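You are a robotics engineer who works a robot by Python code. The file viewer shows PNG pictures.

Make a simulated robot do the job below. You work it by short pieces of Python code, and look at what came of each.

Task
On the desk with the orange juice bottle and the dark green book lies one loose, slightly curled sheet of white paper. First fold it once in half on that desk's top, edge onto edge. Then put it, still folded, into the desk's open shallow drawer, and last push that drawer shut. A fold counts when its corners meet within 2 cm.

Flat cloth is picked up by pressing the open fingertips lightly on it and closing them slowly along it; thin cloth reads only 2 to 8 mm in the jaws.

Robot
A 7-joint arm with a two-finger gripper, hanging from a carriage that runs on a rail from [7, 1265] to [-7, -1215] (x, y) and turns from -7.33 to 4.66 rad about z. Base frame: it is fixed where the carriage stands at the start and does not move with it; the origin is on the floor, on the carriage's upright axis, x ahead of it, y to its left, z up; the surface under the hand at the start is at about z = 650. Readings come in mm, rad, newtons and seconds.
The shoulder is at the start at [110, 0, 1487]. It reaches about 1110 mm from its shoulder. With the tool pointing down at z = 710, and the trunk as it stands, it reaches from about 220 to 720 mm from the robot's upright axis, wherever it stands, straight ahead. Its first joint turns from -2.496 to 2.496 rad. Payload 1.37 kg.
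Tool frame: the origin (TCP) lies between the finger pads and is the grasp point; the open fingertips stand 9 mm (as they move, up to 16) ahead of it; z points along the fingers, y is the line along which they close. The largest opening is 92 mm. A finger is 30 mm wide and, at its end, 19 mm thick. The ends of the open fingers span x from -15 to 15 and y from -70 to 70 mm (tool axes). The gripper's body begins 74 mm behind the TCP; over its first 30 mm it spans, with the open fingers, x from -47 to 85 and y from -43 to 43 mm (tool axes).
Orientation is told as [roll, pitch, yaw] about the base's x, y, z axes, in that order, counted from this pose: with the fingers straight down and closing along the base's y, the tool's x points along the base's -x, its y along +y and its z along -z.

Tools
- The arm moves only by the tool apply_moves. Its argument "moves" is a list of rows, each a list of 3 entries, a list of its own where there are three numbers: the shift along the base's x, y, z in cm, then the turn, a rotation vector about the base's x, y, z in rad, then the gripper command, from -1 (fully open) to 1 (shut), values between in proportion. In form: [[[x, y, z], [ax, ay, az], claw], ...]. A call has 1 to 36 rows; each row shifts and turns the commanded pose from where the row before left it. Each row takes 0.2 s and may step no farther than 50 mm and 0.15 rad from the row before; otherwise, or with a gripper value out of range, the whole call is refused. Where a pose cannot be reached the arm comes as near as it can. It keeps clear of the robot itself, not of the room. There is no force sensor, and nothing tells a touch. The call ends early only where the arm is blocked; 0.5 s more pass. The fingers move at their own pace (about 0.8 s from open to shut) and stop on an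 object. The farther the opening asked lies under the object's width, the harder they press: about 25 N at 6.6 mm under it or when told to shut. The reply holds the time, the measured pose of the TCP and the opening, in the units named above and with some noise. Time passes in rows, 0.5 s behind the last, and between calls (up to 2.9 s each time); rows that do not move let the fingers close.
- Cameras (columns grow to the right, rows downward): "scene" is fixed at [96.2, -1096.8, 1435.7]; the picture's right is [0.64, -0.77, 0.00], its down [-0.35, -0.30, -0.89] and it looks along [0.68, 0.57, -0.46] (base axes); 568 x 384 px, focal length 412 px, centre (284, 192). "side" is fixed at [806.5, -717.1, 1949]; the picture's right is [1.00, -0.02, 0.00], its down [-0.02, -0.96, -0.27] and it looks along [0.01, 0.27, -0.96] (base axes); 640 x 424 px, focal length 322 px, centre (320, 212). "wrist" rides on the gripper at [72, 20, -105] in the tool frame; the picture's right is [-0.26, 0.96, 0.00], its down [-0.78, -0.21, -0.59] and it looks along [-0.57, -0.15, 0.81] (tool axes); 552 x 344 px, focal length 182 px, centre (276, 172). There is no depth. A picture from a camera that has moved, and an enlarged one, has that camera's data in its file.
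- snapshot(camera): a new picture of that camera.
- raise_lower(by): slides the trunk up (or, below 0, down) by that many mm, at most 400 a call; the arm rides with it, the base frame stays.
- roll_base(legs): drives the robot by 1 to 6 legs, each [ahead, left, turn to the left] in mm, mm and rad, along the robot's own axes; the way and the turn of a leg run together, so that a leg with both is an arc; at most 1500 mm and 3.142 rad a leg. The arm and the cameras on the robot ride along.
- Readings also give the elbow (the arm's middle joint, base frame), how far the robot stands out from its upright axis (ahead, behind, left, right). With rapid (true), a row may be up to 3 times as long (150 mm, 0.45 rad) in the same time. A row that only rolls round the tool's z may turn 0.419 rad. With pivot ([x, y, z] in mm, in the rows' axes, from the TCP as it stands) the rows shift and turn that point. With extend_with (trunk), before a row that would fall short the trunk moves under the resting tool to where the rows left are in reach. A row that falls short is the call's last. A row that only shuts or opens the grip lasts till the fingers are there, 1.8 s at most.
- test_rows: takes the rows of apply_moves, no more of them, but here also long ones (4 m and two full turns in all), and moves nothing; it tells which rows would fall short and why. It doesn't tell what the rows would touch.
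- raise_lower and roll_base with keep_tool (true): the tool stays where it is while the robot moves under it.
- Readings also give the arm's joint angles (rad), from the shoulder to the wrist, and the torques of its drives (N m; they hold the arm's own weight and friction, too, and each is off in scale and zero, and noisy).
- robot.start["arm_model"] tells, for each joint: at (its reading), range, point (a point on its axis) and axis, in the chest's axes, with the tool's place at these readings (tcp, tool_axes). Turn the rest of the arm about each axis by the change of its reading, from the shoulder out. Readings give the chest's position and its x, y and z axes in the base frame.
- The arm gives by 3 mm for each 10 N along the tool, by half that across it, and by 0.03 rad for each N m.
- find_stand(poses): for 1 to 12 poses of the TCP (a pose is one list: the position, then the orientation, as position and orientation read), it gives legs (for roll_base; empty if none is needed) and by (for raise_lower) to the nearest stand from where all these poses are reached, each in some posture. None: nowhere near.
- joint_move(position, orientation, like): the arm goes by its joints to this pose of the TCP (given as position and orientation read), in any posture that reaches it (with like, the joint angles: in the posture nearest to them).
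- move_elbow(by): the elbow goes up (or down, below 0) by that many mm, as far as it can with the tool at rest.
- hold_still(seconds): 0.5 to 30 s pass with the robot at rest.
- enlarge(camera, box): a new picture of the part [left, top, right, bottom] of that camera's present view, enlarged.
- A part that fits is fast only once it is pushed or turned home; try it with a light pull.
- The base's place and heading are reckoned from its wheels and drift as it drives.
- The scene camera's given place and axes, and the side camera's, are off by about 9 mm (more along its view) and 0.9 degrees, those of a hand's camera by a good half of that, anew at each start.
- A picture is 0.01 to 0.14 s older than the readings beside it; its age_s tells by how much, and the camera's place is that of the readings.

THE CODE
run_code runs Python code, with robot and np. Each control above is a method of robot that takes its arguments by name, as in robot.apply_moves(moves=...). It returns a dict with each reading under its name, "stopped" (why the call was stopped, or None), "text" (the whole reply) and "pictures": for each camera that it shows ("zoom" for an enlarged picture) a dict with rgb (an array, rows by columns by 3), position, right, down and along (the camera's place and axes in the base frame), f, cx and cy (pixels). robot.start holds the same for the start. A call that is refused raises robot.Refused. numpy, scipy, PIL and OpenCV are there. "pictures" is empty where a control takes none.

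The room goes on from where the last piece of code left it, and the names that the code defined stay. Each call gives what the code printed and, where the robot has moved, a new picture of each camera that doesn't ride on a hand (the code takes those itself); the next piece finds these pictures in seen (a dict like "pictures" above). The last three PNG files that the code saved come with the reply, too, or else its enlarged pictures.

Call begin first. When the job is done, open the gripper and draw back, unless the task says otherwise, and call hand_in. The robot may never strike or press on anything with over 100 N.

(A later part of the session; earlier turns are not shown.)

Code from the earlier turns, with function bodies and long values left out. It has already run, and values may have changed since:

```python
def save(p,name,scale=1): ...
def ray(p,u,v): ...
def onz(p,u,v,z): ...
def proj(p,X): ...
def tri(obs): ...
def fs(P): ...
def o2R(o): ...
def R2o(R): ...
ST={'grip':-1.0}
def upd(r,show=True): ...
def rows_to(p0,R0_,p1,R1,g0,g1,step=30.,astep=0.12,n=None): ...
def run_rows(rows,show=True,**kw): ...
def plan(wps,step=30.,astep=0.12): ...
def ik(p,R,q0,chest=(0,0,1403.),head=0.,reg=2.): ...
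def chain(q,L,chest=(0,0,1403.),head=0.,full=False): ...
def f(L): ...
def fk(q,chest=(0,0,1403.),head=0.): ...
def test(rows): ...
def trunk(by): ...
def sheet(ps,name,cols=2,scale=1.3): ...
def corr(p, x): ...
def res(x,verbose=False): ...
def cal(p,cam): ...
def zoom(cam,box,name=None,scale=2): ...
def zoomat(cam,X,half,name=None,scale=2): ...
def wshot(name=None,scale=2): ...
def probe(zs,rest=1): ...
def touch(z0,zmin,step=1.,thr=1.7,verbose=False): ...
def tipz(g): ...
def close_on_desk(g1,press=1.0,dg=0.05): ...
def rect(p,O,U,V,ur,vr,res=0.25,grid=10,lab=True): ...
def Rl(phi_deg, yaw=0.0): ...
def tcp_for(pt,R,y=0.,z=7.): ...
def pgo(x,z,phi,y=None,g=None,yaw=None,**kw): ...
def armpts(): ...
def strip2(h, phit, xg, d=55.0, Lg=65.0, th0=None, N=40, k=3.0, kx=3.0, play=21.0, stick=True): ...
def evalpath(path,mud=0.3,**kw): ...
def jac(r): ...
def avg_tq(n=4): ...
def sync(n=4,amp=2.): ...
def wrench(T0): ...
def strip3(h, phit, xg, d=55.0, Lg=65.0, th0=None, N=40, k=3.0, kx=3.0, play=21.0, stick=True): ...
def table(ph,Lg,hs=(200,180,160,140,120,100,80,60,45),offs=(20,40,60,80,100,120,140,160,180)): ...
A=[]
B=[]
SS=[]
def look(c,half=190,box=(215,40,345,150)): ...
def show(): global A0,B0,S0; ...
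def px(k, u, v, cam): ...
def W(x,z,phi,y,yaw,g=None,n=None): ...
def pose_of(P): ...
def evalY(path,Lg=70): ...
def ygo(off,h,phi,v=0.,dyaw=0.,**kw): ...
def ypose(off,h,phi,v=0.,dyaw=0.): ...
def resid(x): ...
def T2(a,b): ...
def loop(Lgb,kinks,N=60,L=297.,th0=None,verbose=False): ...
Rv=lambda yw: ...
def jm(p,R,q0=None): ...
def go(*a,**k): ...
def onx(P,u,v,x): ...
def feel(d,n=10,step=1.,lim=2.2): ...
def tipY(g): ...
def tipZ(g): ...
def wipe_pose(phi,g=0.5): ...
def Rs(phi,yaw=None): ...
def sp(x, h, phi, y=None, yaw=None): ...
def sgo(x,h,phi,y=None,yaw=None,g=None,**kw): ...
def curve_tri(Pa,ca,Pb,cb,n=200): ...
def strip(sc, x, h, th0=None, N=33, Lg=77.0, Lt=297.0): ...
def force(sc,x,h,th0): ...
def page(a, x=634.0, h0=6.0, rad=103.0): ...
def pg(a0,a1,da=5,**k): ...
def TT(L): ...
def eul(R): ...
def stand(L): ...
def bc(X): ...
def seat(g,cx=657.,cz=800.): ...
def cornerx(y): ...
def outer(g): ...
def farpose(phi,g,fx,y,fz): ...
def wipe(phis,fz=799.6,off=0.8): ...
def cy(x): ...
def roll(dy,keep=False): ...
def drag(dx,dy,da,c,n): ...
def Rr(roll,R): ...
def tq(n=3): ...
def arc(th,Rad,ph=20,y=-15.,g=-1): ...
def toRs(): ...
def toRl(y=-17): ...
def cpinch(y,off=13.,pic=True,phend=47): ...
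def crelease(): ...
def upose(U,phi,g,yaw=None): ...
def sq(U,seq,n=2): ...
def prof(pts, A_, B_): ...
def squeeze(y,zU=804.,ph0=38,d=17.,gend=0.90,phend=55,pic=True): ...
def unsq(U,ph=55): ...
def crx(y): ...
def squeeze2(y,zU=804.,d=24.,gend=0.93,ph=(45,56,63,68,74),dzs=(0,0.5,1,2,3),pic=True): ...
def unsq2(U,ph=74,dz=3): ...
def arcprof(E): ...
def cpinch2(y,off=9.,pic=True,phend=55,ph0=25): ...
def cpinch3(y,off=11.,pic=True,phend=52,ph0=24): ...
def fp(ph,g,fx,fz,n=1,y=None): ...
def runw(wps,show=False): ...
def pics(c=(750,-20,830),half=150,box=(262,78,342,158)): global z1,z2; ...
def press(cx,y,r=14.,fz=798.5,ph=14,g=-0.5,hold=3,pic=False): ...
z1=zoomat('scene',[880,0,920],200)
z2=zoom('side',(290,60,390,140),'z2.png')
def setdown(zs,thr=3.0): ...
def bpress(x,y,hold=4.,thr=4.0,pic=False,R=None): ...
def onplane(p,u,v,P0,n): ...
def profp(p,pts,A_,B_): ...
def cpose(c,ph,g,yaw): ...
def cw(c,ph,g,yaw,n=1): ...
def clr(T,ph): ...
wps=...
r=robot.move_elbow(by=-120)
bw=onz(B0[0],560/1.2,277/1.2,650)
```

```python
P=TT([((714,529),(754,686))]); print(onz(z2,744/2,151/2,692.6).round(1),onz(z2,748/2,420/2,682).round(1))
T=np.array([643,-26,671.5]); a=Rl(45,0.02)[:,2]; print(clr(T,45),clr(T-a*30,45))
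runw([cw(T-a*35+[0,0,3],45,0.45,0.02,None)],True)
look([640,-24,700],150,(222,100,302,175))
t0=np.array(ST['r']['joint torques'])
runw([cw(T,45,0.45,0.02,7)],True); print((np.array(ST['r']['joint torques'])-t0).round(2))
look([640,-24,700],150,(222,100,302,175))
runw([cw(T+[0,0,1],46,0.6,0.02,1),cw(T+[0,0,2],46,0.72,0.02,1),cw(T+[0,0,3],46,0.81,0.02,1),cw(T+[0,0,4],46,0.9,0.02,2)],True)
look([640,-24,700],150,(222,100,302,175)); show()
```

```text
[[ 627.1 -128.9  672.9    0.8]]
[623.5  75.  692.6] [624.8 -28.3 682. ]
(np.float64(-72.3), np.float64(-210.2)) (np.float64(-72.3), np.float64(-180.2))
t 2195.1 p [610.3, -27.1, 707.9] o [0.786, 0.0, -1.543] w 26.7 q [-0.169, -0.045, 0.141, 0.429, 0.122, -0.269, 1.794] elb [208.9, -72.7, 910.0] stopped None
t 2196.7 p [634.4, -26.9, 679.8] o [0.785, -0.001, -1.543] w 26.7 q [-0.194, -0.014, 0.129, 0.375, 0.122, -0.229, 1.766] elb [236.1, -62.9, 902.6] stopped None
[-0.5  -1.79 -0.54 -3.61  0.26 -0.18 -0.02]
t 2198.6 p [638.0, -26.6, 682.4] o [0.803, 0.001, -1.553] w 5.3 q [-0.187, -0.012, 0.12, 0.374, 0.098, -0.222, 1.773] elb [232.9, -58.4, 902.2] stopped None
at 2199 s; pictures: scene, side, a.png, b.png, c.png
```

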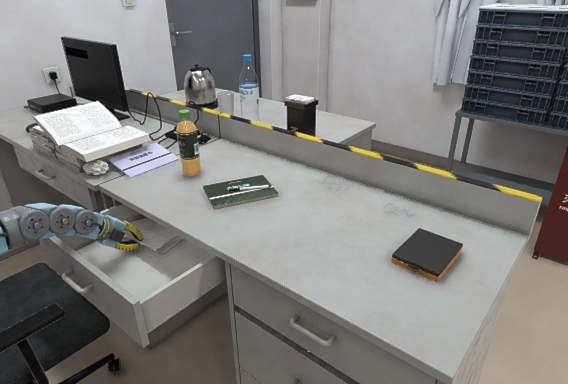

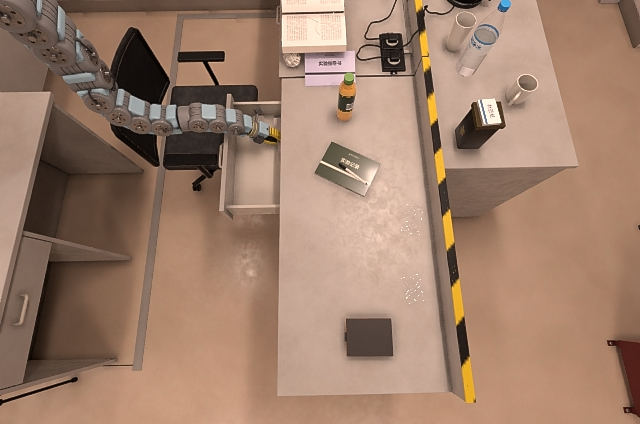

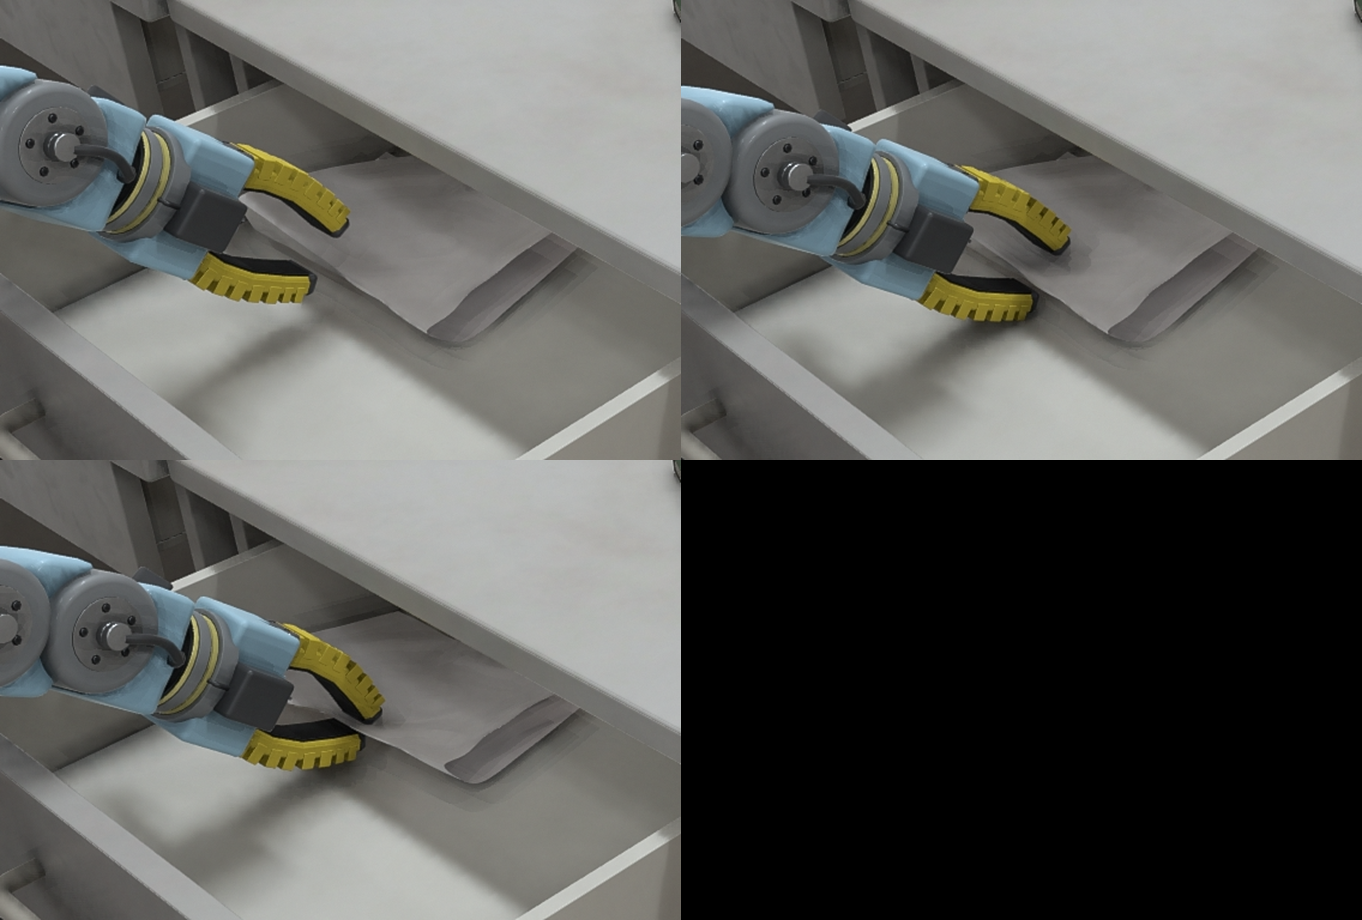

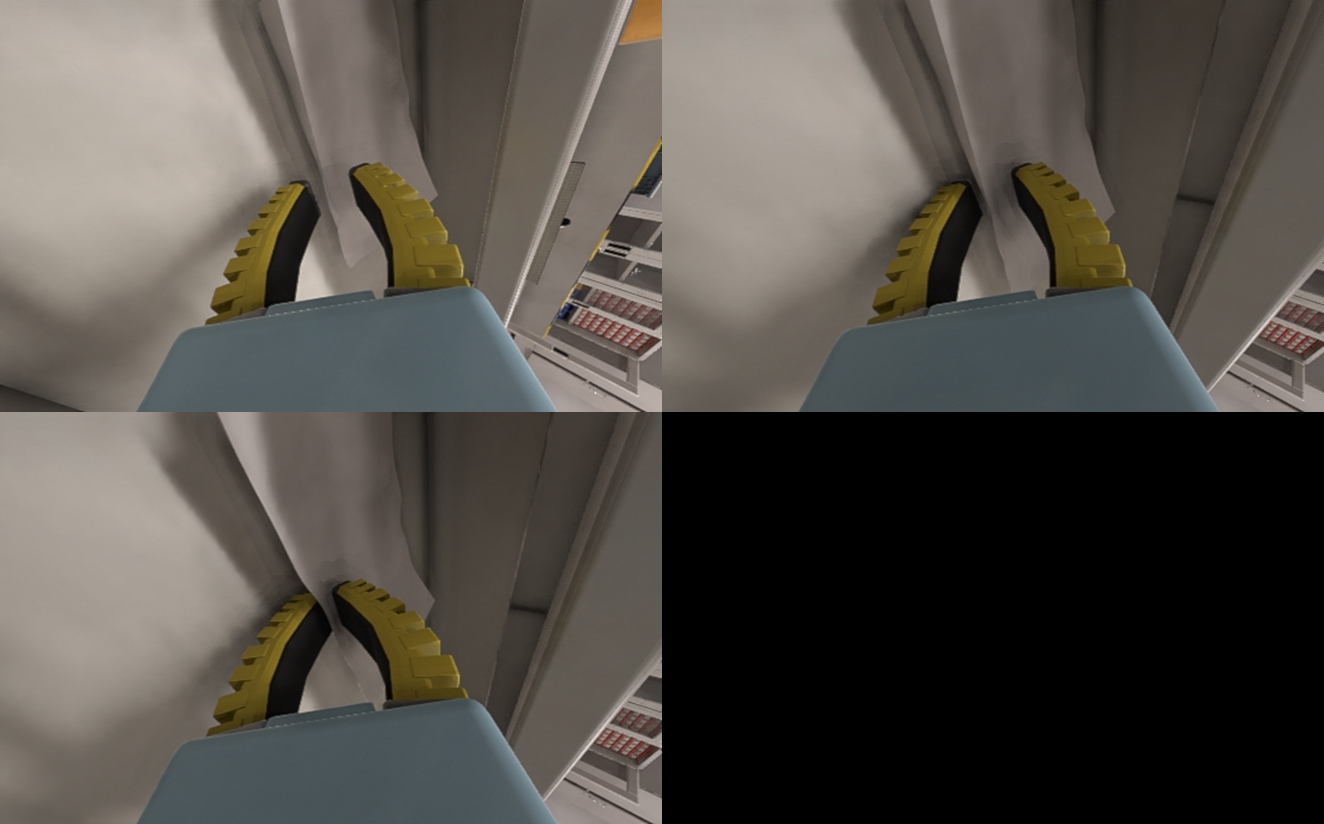

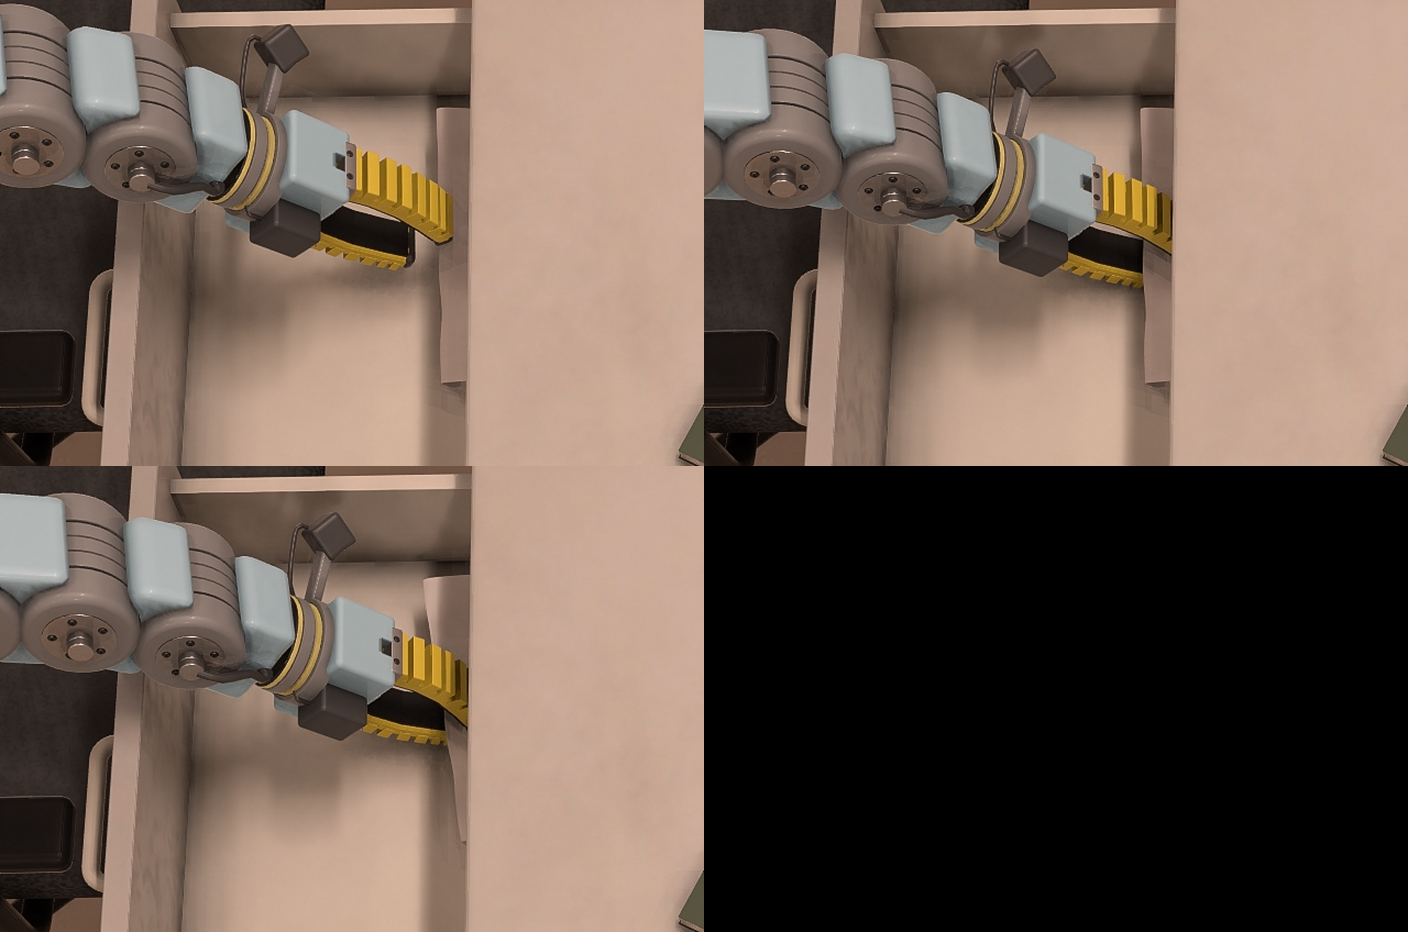

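```python
GH=0.9
path=[([615,-32,700],44,-0.03),([570,-38,735],40,-0.06),([528,-38,757],35,-0.07)]
print([clr(p,f) for p,f,y_ in path])
runw([cw(p,f,GH,y_,5) for p,f,y_ in path],True)
look([590,-24,750],150,(222,95,302,170))
runw([cw([515,-38,800],35,GH,-0.07,4),cw([515,-35,870],42,GH,-0.07,5)],True)
look([590,-24,840],150,(222,85,302,160)); show()
```

```text
[(np.float64(-75.6), np.float64(-168.9)), (np.float64(-75.2), np.float64(-107.5)), (np.float64(-62.5), np.float64(-58.4))]
t 2202.5 p [522.9, -38.6, 763.8] o [0.612, 0.005, -1.637] w 5.3 q [-0.042, -0.11, 0.136, 0.565, 0.12, -0.44, 1.833] elb [155.1, -66.1, 937.7] stopped None
would fall short: row 7, 8, 9 (row 7: joint 4 at its end (1 is at the shoulder); short by 15.0 mm and 0.017 rad; the last pose is in reach with the trunk moved by 50.0 mm; with extend_with the robot looks for a place from which the rows are in reach)
Traceback (most recent call last):
  File "code325", line 6, in <module>
    runw([cw([515,-38,800],35,GH,-0.07,4),cw([515,-35,870],42,GH,-0.07,5)],True)
    ~~~~^^^^^^^^^^^^^^^^^^^^^^^^^^^^^^^^^^^^^^^^^^^^^^^^^^^^^^^^^^^^^^^^^^^^^^^^
  File "code288", line 7, in runw
    if not t.startswith('every'): print(t); raise RuntimeError
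                                            ^^^^^^^^^^^^^^^^^^
RuntimeError
at 2203 s; pictures: scene, side, 4268_zoom.png, 4270_zoom.png
```

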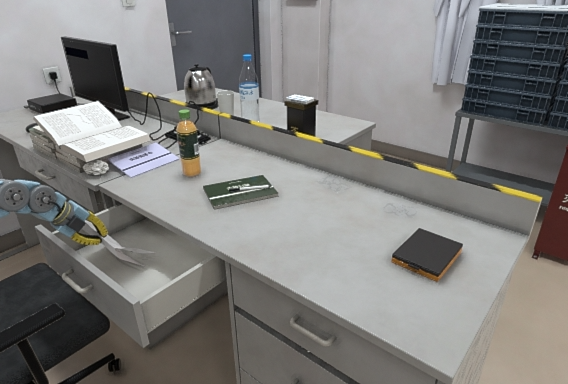

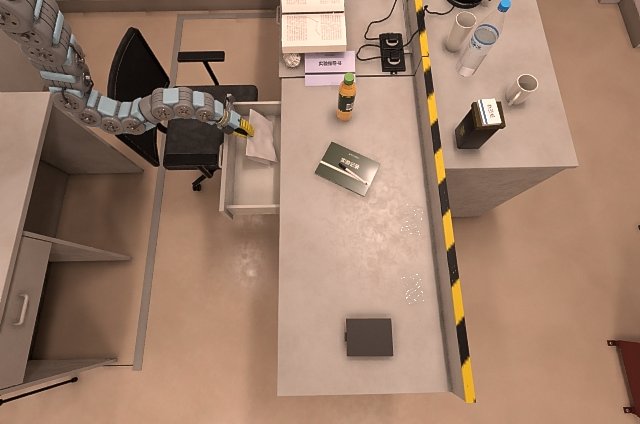

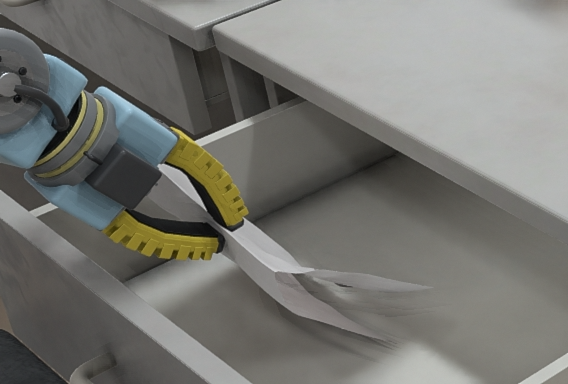

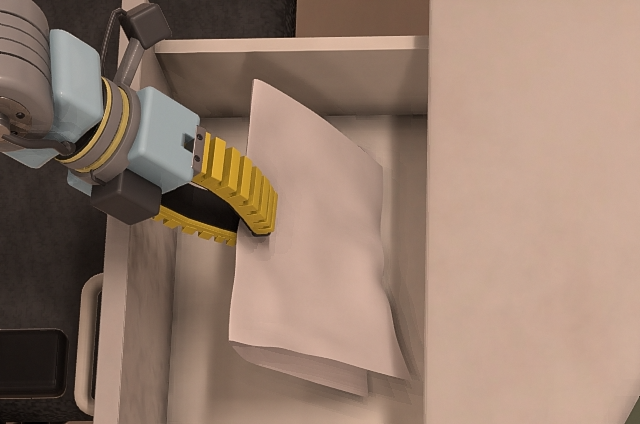

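```python
r=robot.raise_lower(by=75); upd(r); ST['cp']=ST['cp']+[0,0,75]; print(r['chest position'],ST['cp'],ST['p'])
runw([cw([518,-35,880],45,GH,-0.07,4),cw([520,-30,915],68,GH,-0.07,6)],True)
A.clear();B.clear();SS.clear()
pics((590,-30,880),140,(215,75,295,155))
```

```text
t 2204.8 p [523.7, -38.2, 839.4] o [0.612, 0.005, -1.635] w 5.3 q [-0.044, -0.11, 0.14, 0.567, 0.122, -0.44, 1.838] elb [152.7, -70.5, 1008.2] stopped None
[-0.7, -16.1, 1459.7] [522.993 -37.649 839.168] [523.7 -38.2 839.4]
t 2207.3 p [513.4, -29.0, 918.1] o [1.188, 0.002, -1.638] w 5.3 q [-0.099, -0.195, 0.019, 0.565, -0.283, -0.171, 1.911] elb [48.6, -30.4, 1005.9] stopped None
at 2208 s; pictures: scene, side, z1.png, z2.png
```

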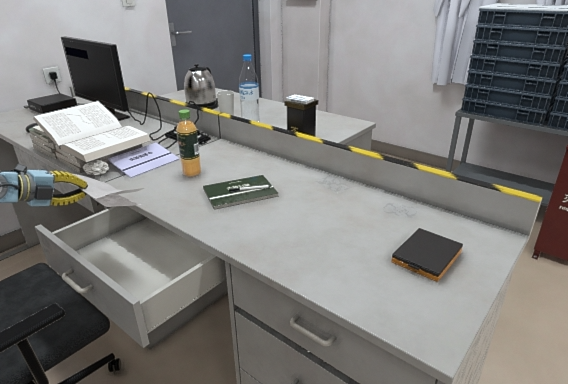

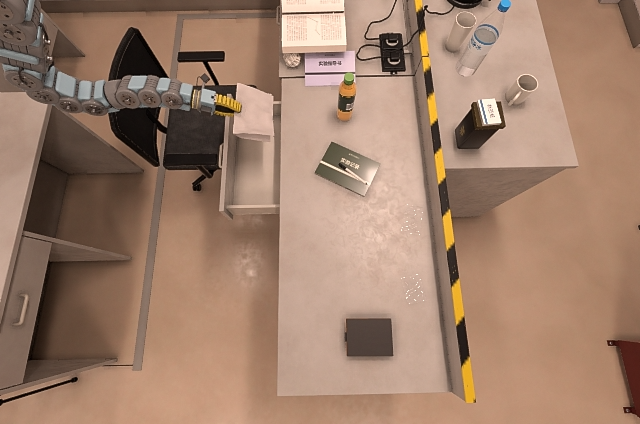

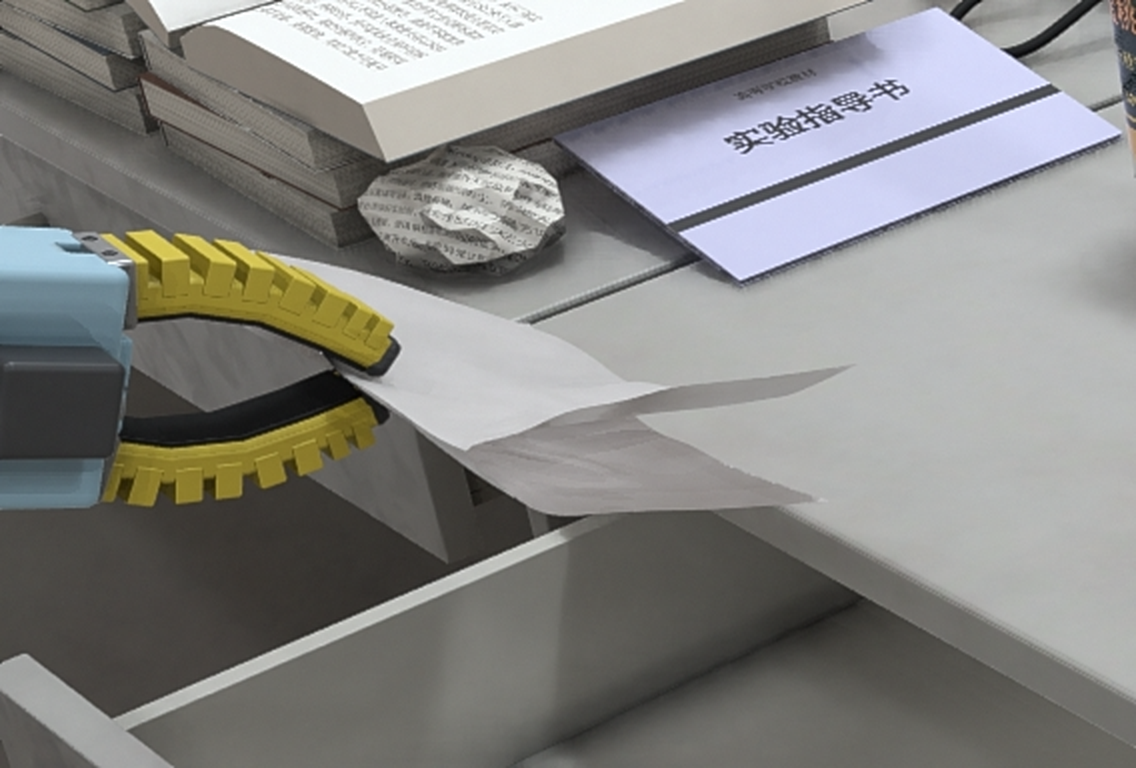

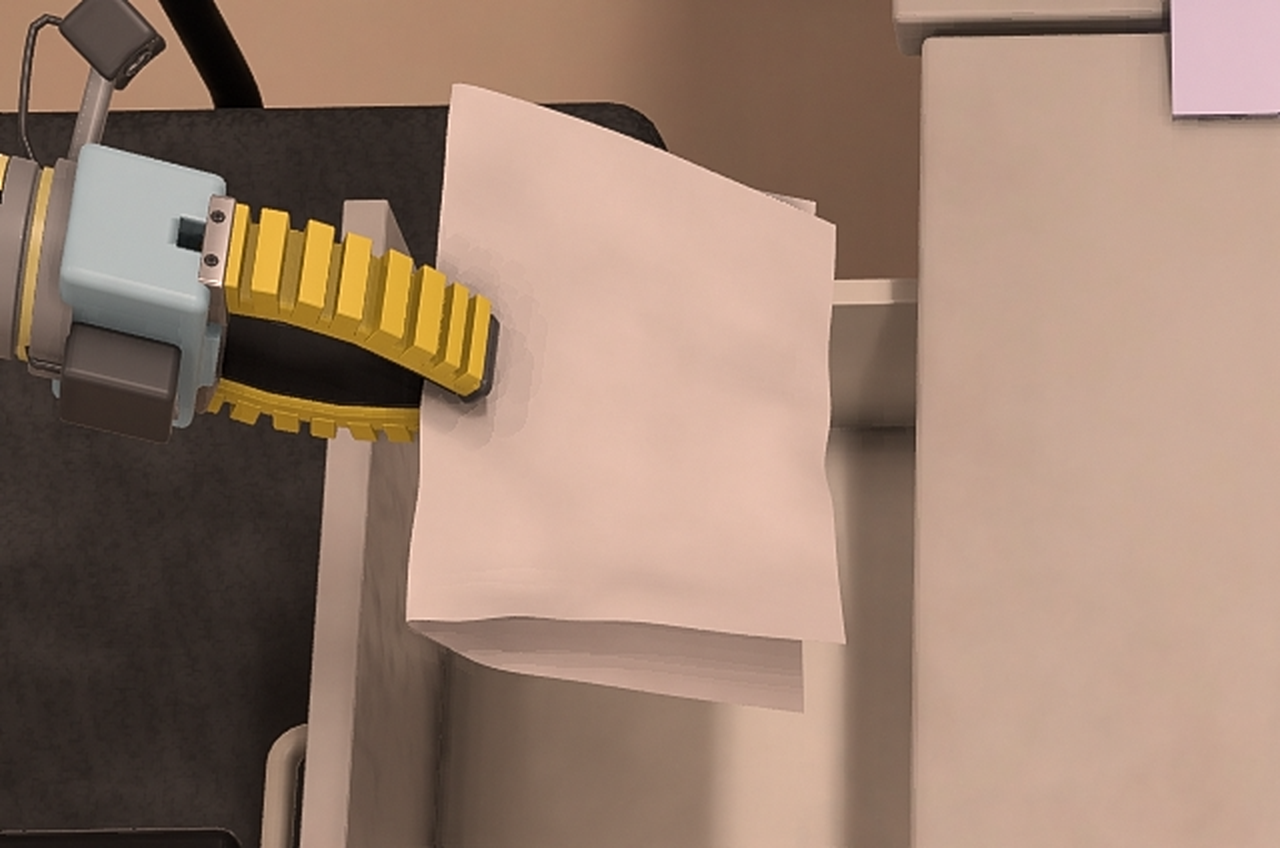

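```python
P=TT([((853,365),(845,643)),((825,501),(804,711)),((468,448),(407,622))])
E=curve_tri(z1,[(853,365),(760,375),(667,386),(625,380),(580,350),(520,322)],z2,[(845,643),(835,550),(826,465),(830,400),(833,300),(835,225)]); print(E.round(1))
w1=wshot('w1.png',2)
print(ST['cp'],ST['p'])
```

```text
[[ 648.4 -126.7  894.5    1.2]
 [ 627.2 -127.5  848.2    1.4]
 [ 505.8 -131.9  924.2    0.2]]
[[ 648.4 -126.7  894.5    1.2]
 [ 642.7  -82.5  879.6    0.2]
 [ 636.7  -39.   864.6    0.2]
 [ 635.8   -4.4  852.5    0.2]
 [ 635.8   40.2  848.5    0. ]
 [ 636.1   72.3  848.7    0. ]]
[511.907 -29.433 918.278] [513.4 -29.  918.1]
at 2208 s; pictures: w1.png
```

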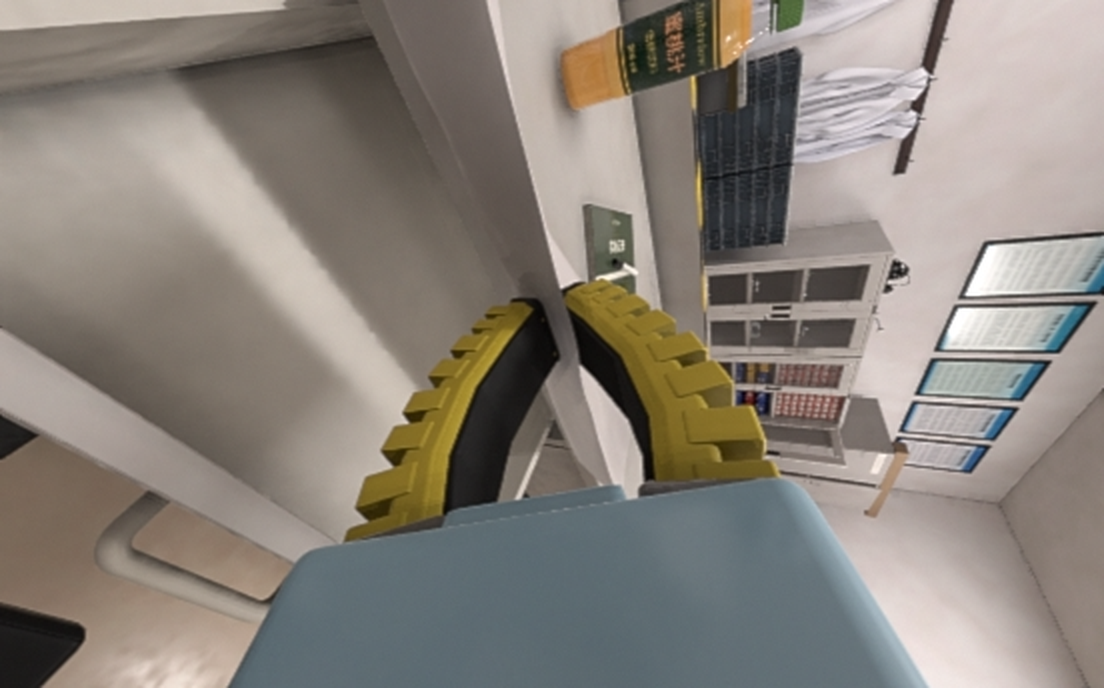

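```python
YW=0.366
runw([cw([490,-70,915],68,GH,YW,8)]); runw([cw([490,-70,832],68,GH,YW,7)],True)
robot.hold_still(seconds=1)
look([620,-60,800],130,(222,90,302,170))
runw([cw([512,-70,831],68,GH,YW,5),cw([535,-70,827],68,GH,YW,5)],True)
look([620,-60,800],130,(222,90,302,170)); show()
```

```text
t 2213.9 p [481.6, -74.1, 835.9] o [1.185, 0.002, -1.202] w 5.3 q [0.436, -0.14, 0.222, 0.445, 1.656, -0.239, 0.098] elb [53.0, -96.3, 988.5] stopped None
t 2217.5 p [527.9, -71.5, 830.1] o [1.185, 0.004, -1.2] w 5.3 q [0.33, -0.106, 0.195, 0.422, 1.59, -0.225, 0.155] elb [95.5, -108.8, 982.6] stopped None
at 2218 s; pictures: scene, side, a.png, b.png, c.png
```

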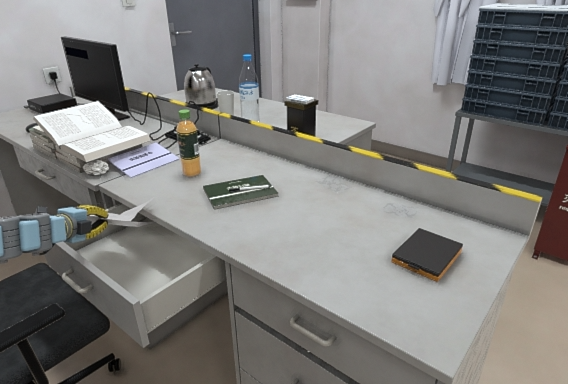

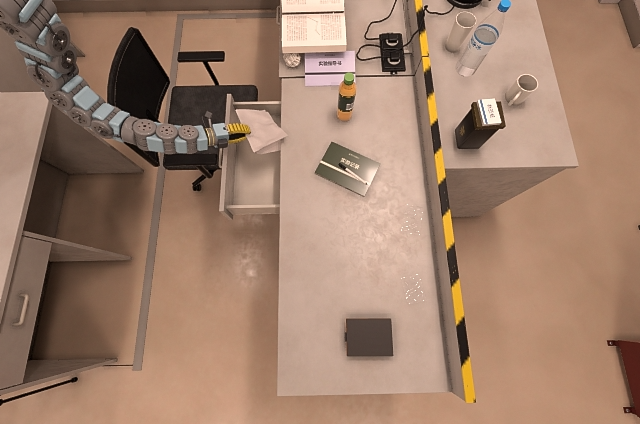

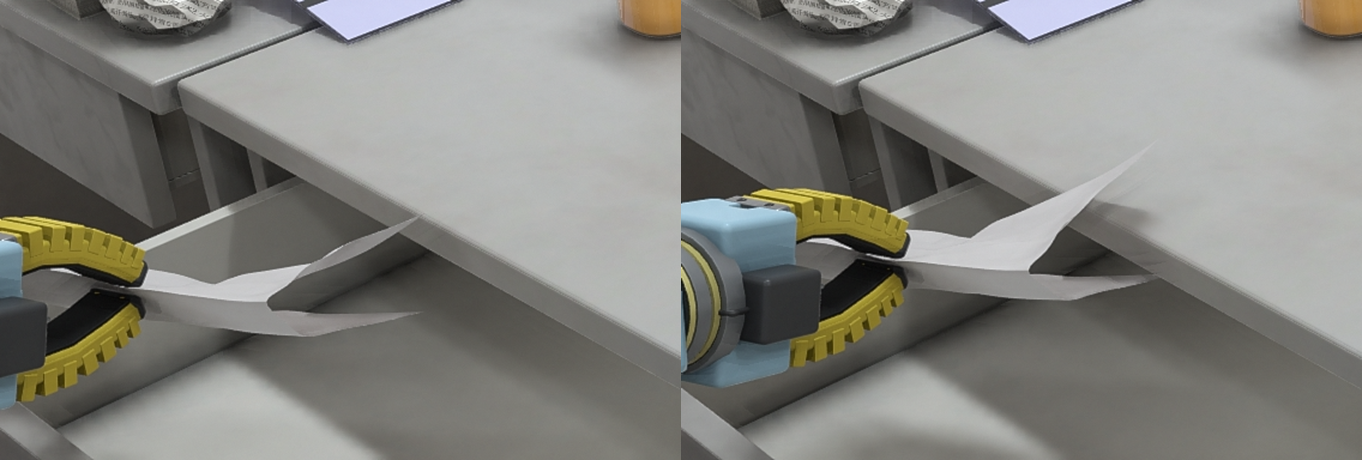

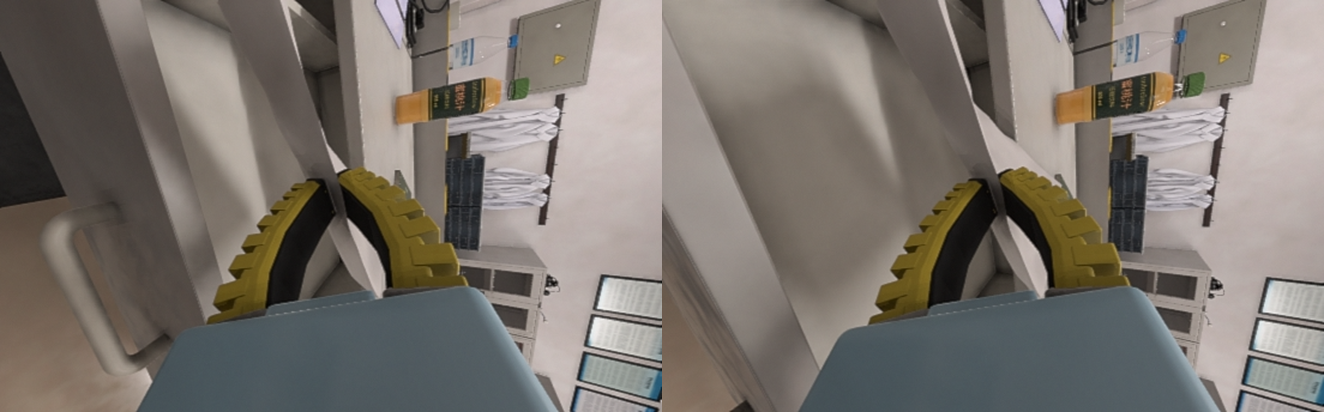

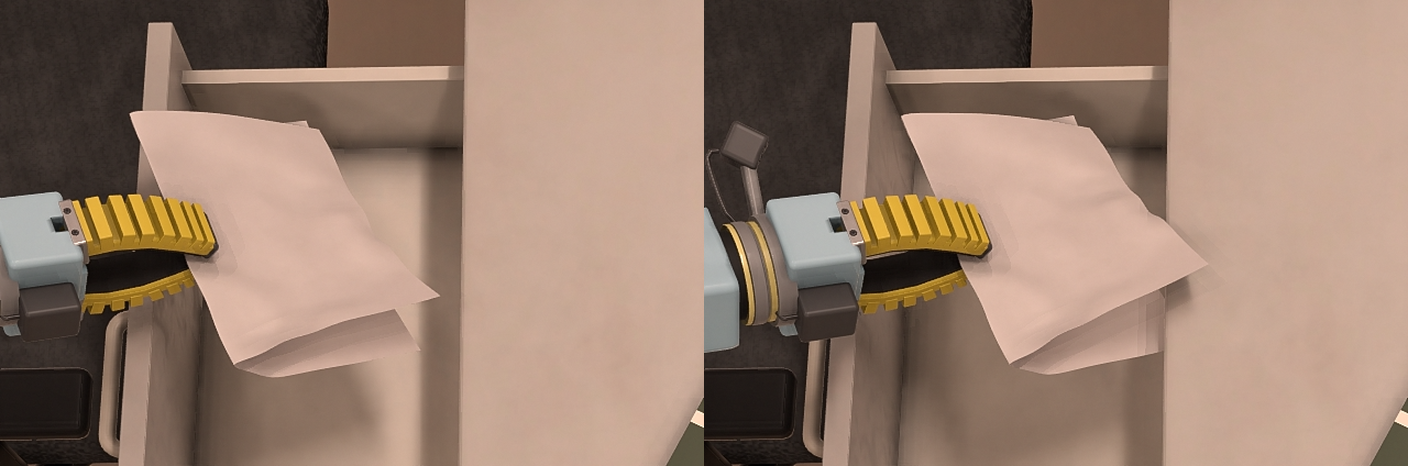

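```python
runw([cw([535,-70,820],68,GH,YW,2),cw([555,-70,818],68,GH,YW,5)],True)
look([620,-60,800],130,(222,90,302,170))
runw([cw([580,-70,814],68,GH,YW,6)],True)
look([620,-60,800],130,(222,90,302,170)); show()
```

```text
t 2219.5 p [548.2, -73.3, 821.0] o [1.185, 0.002, -1.2] w 5.3 q [0.311, -0.086, 0.171, 0.401, 1.573, -0.227, 0.122] elb [117.5, -106.3, 970.5] stopped None
t 2221.3 p [572.4, -73.2, 816.8] o [1.183, 0.002, -1.2] w 5.4 q [0.284, -0.065, 0.154, 0.384, 1.546, -0.225, 0.119] elb [140.1, -106.1, 967.1] stopped None
at 2221 s; pictures: scene, side, a.png, b.png, c.png
```

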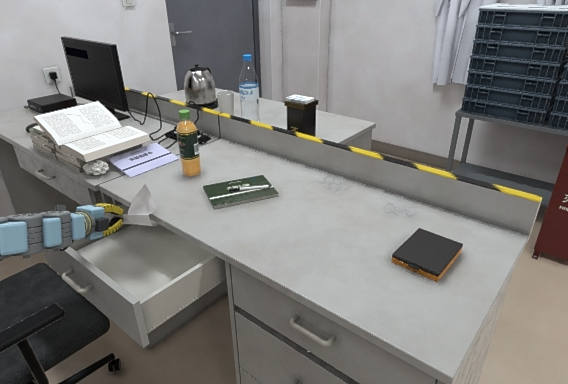

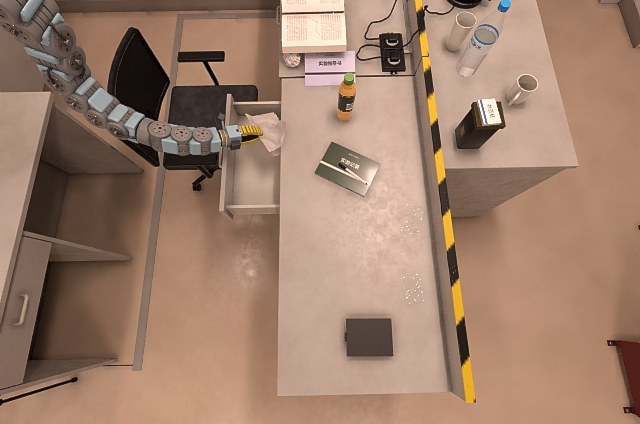

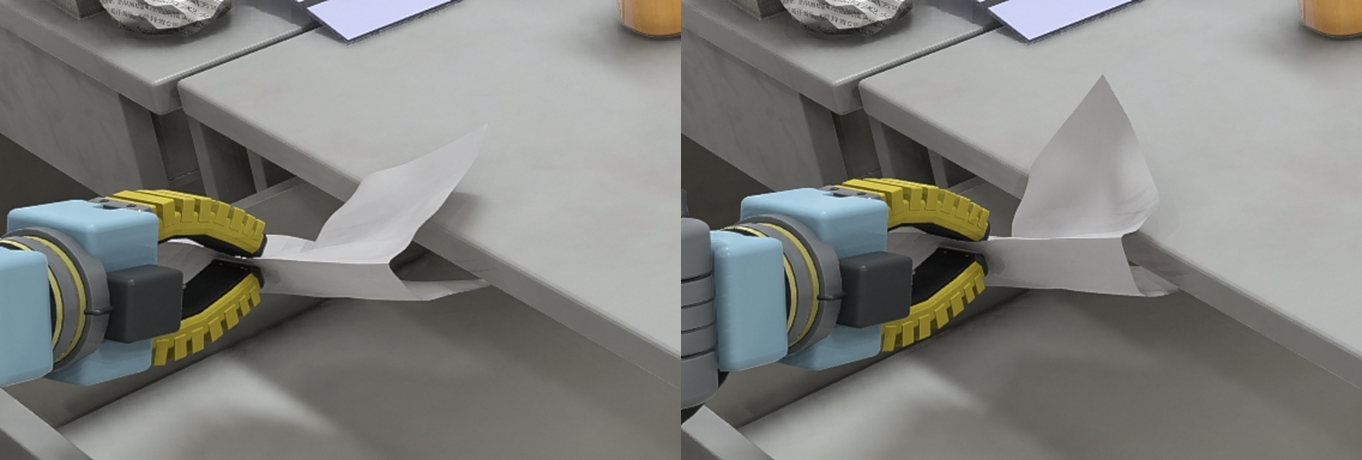

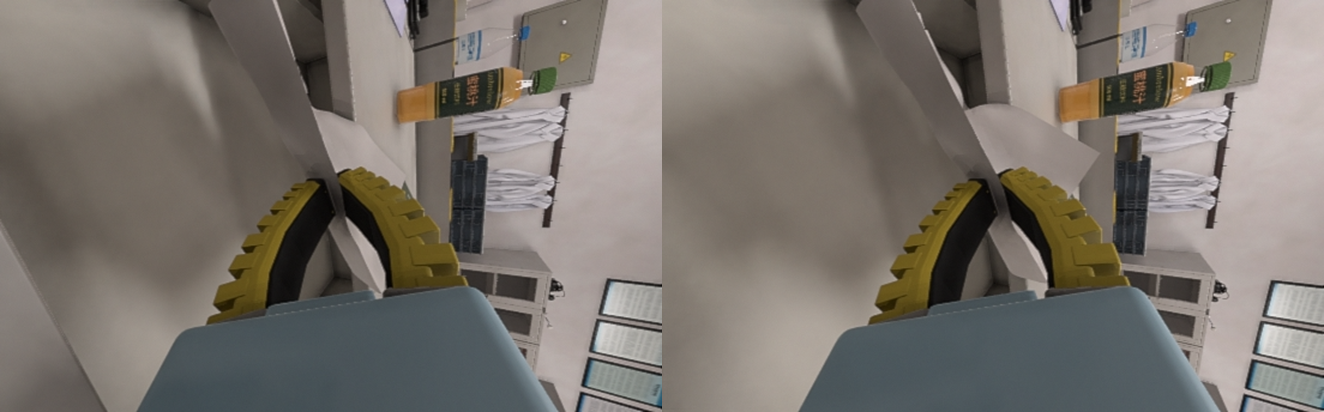

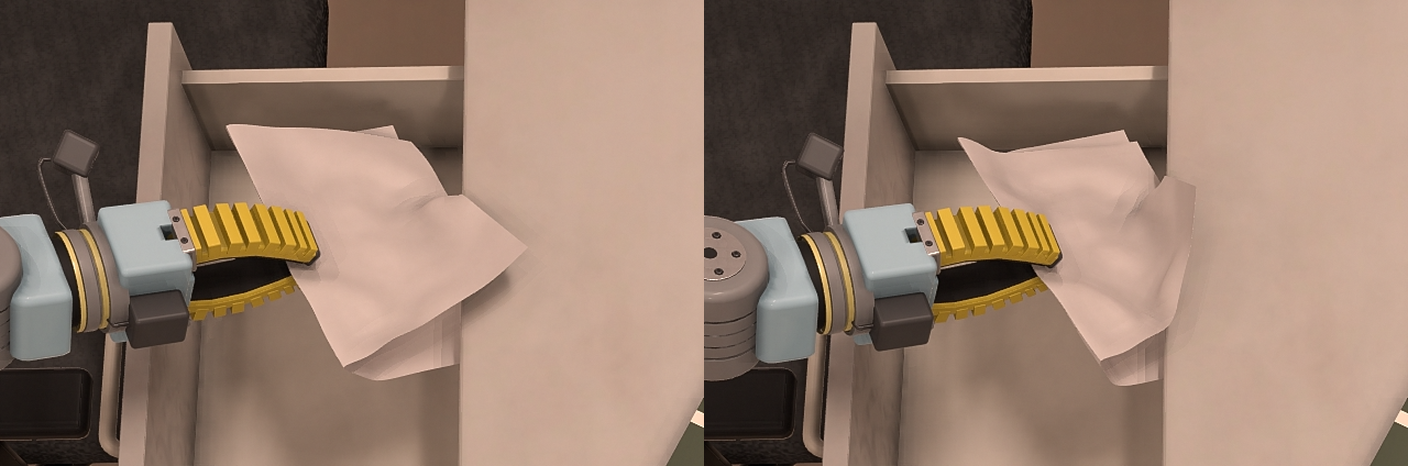

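```python
runw([cw([555,-70,822],68,GH,YW,3),cw([525,-70,832],68,GH,YW,4)],True)
look([620,-60,800],130,(222,90,302,170))
runw([cw([488,-70,845],68,GH,YW,4),cw([490,-60,900],68,GH,0.3,4),cw([520,-30,915],68,GH,-0.07,7)],True)
look([590,-30,880],140,(215,75,295,155)); show()
pics((590,-30,880),140,(215,75,295,155))
```

```text
t 2223.2 p [518.2, -72.2, 834.5] o [1.183, 0.002, -1.202] w 5.2 q [0.347, -0.115, 0.204, 0.431, 1.593, -0.225, 0.166] elb [84.3, -109.7, 980.9] stopped None
t 2226.8 p [511.9, -29.3, 915.6] o [1.187, 0.0, -1.635] w 5.2 q [0.127, -0.202, -0.286, 0.565, 0.344, -0.19, 0.679] elb [71.5, 86.0, 1020.9] stopped None
at 2227 s; pictures: scene, side, c.png, z1.png, z2.png
```

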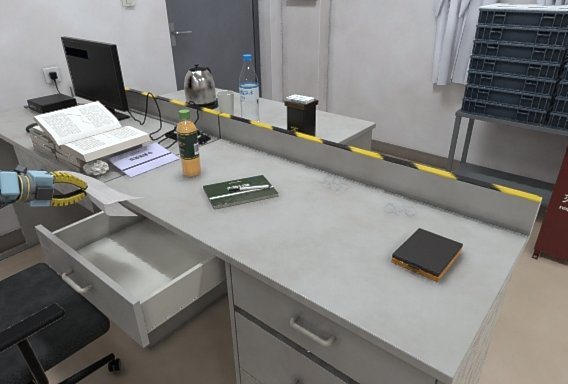

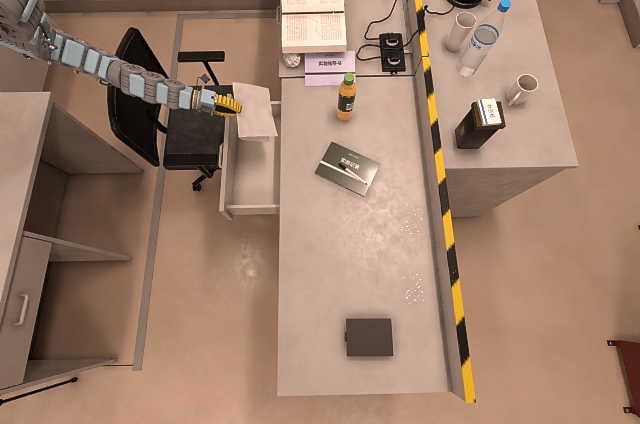

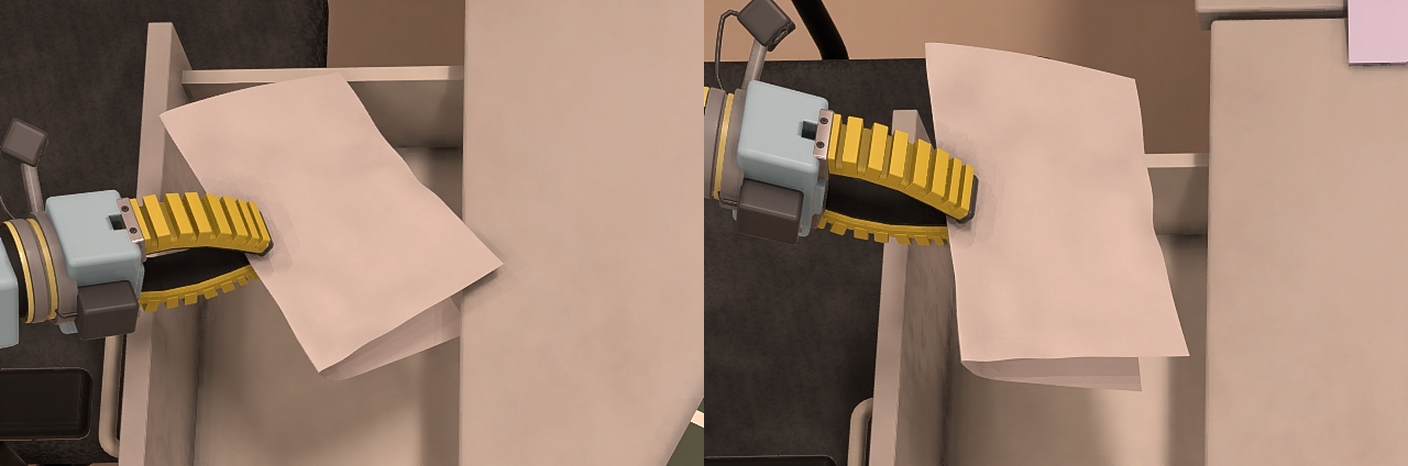

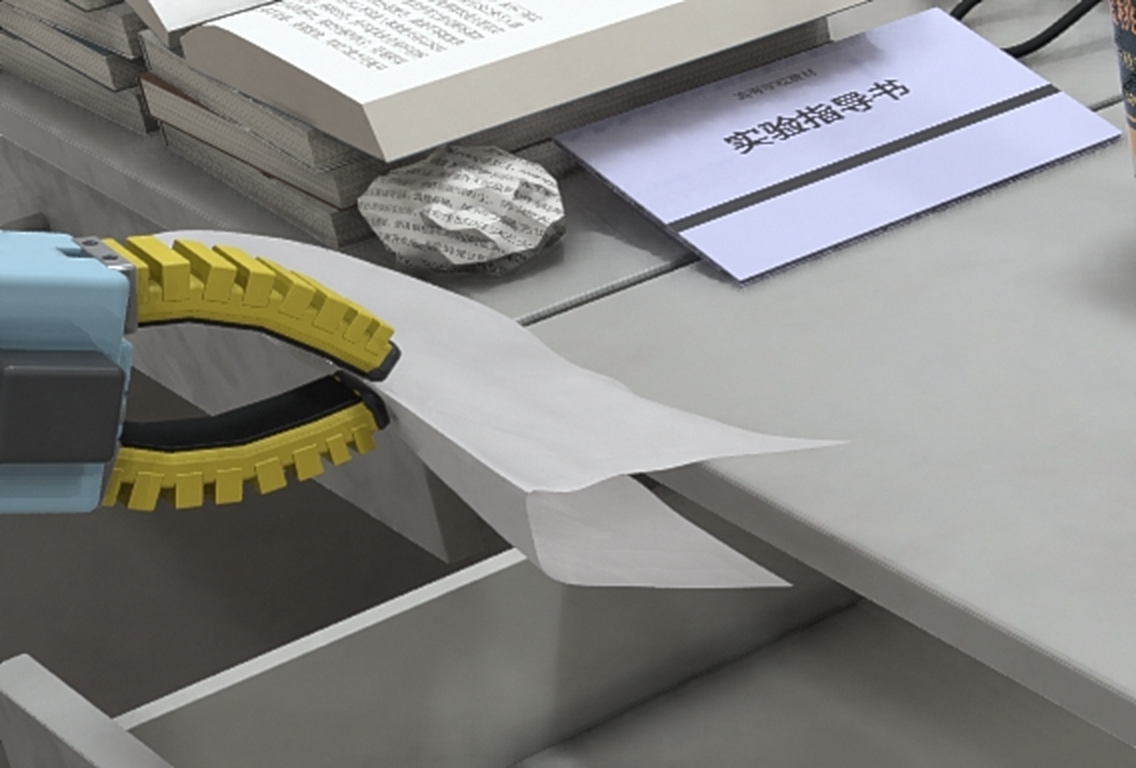

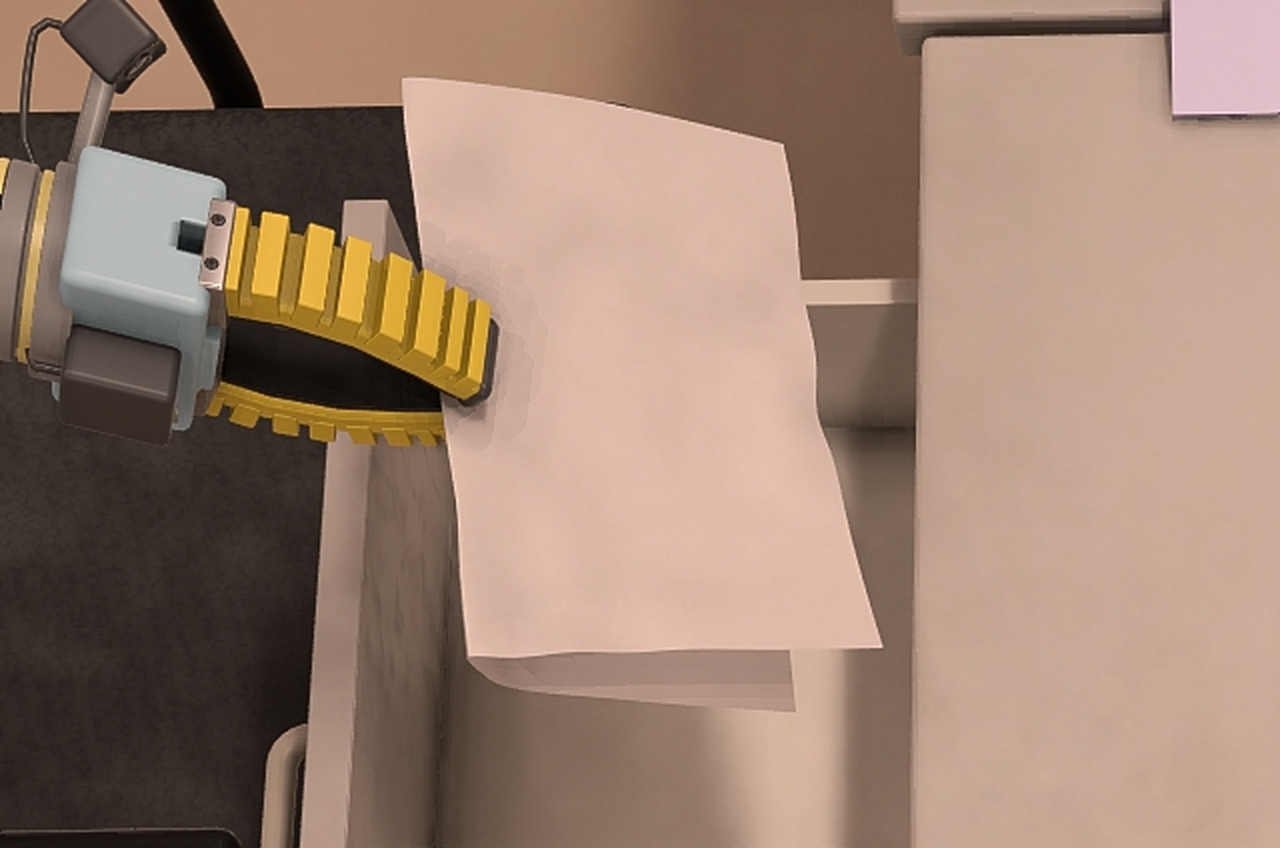

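```python
runw([cw([540,-28,945],70,GH,-0.1,4),cw([690,-15,945],66,GH,-0.17,9)],True)
look([740,-15,870],150,(255,70,345,155))
runw([cw([712,-15,880],62,GH,-0.18,6),cw([712,-15,832],55,GH,-0.18,7)],True)
look([740,-15,850],150,(255,70,345,155))
runw([cw([712,-15,830],55,0.7,-0.18,2),cw([712,-15,829],55,0.4,-0.18,2),cw([680,-9,848],55,0.3,-0.18,5)],True)
look([740,-15,850],150,(255,70,345,155)); show()
```

```text
t 2230.4 p [683.6, -14.8, 948.1] o [1.151, 0.002, -1.737] w 5.2 q [0.325, -0.068, -0.527, 0.452, -0.216, -0.168, 0.667] elb [259.2, 134.8, 1078.7] stopped None
t 2233.8 p [705.3, -14.2, 838.0] o [0.961, -0.001, -1.746] w 5.2 q [0.728, -0.061, -0.52, 0.312, -0.438, -0.124, 0.761] elb [311.7, 108.9, 1063.9] stopped None
t 2236.9 p [670.4, -6.4, 855.4] o [0.957, 0.001, -1.747] w 32.9 q [0.572, -0.086, -0.543, 0.379, -0.382, -0.154, 0.691] elb [278.4, 133.2, 1074.1] stopped None
at 2237 s; pictures: scene, side, a.png, b.png, c.png
```

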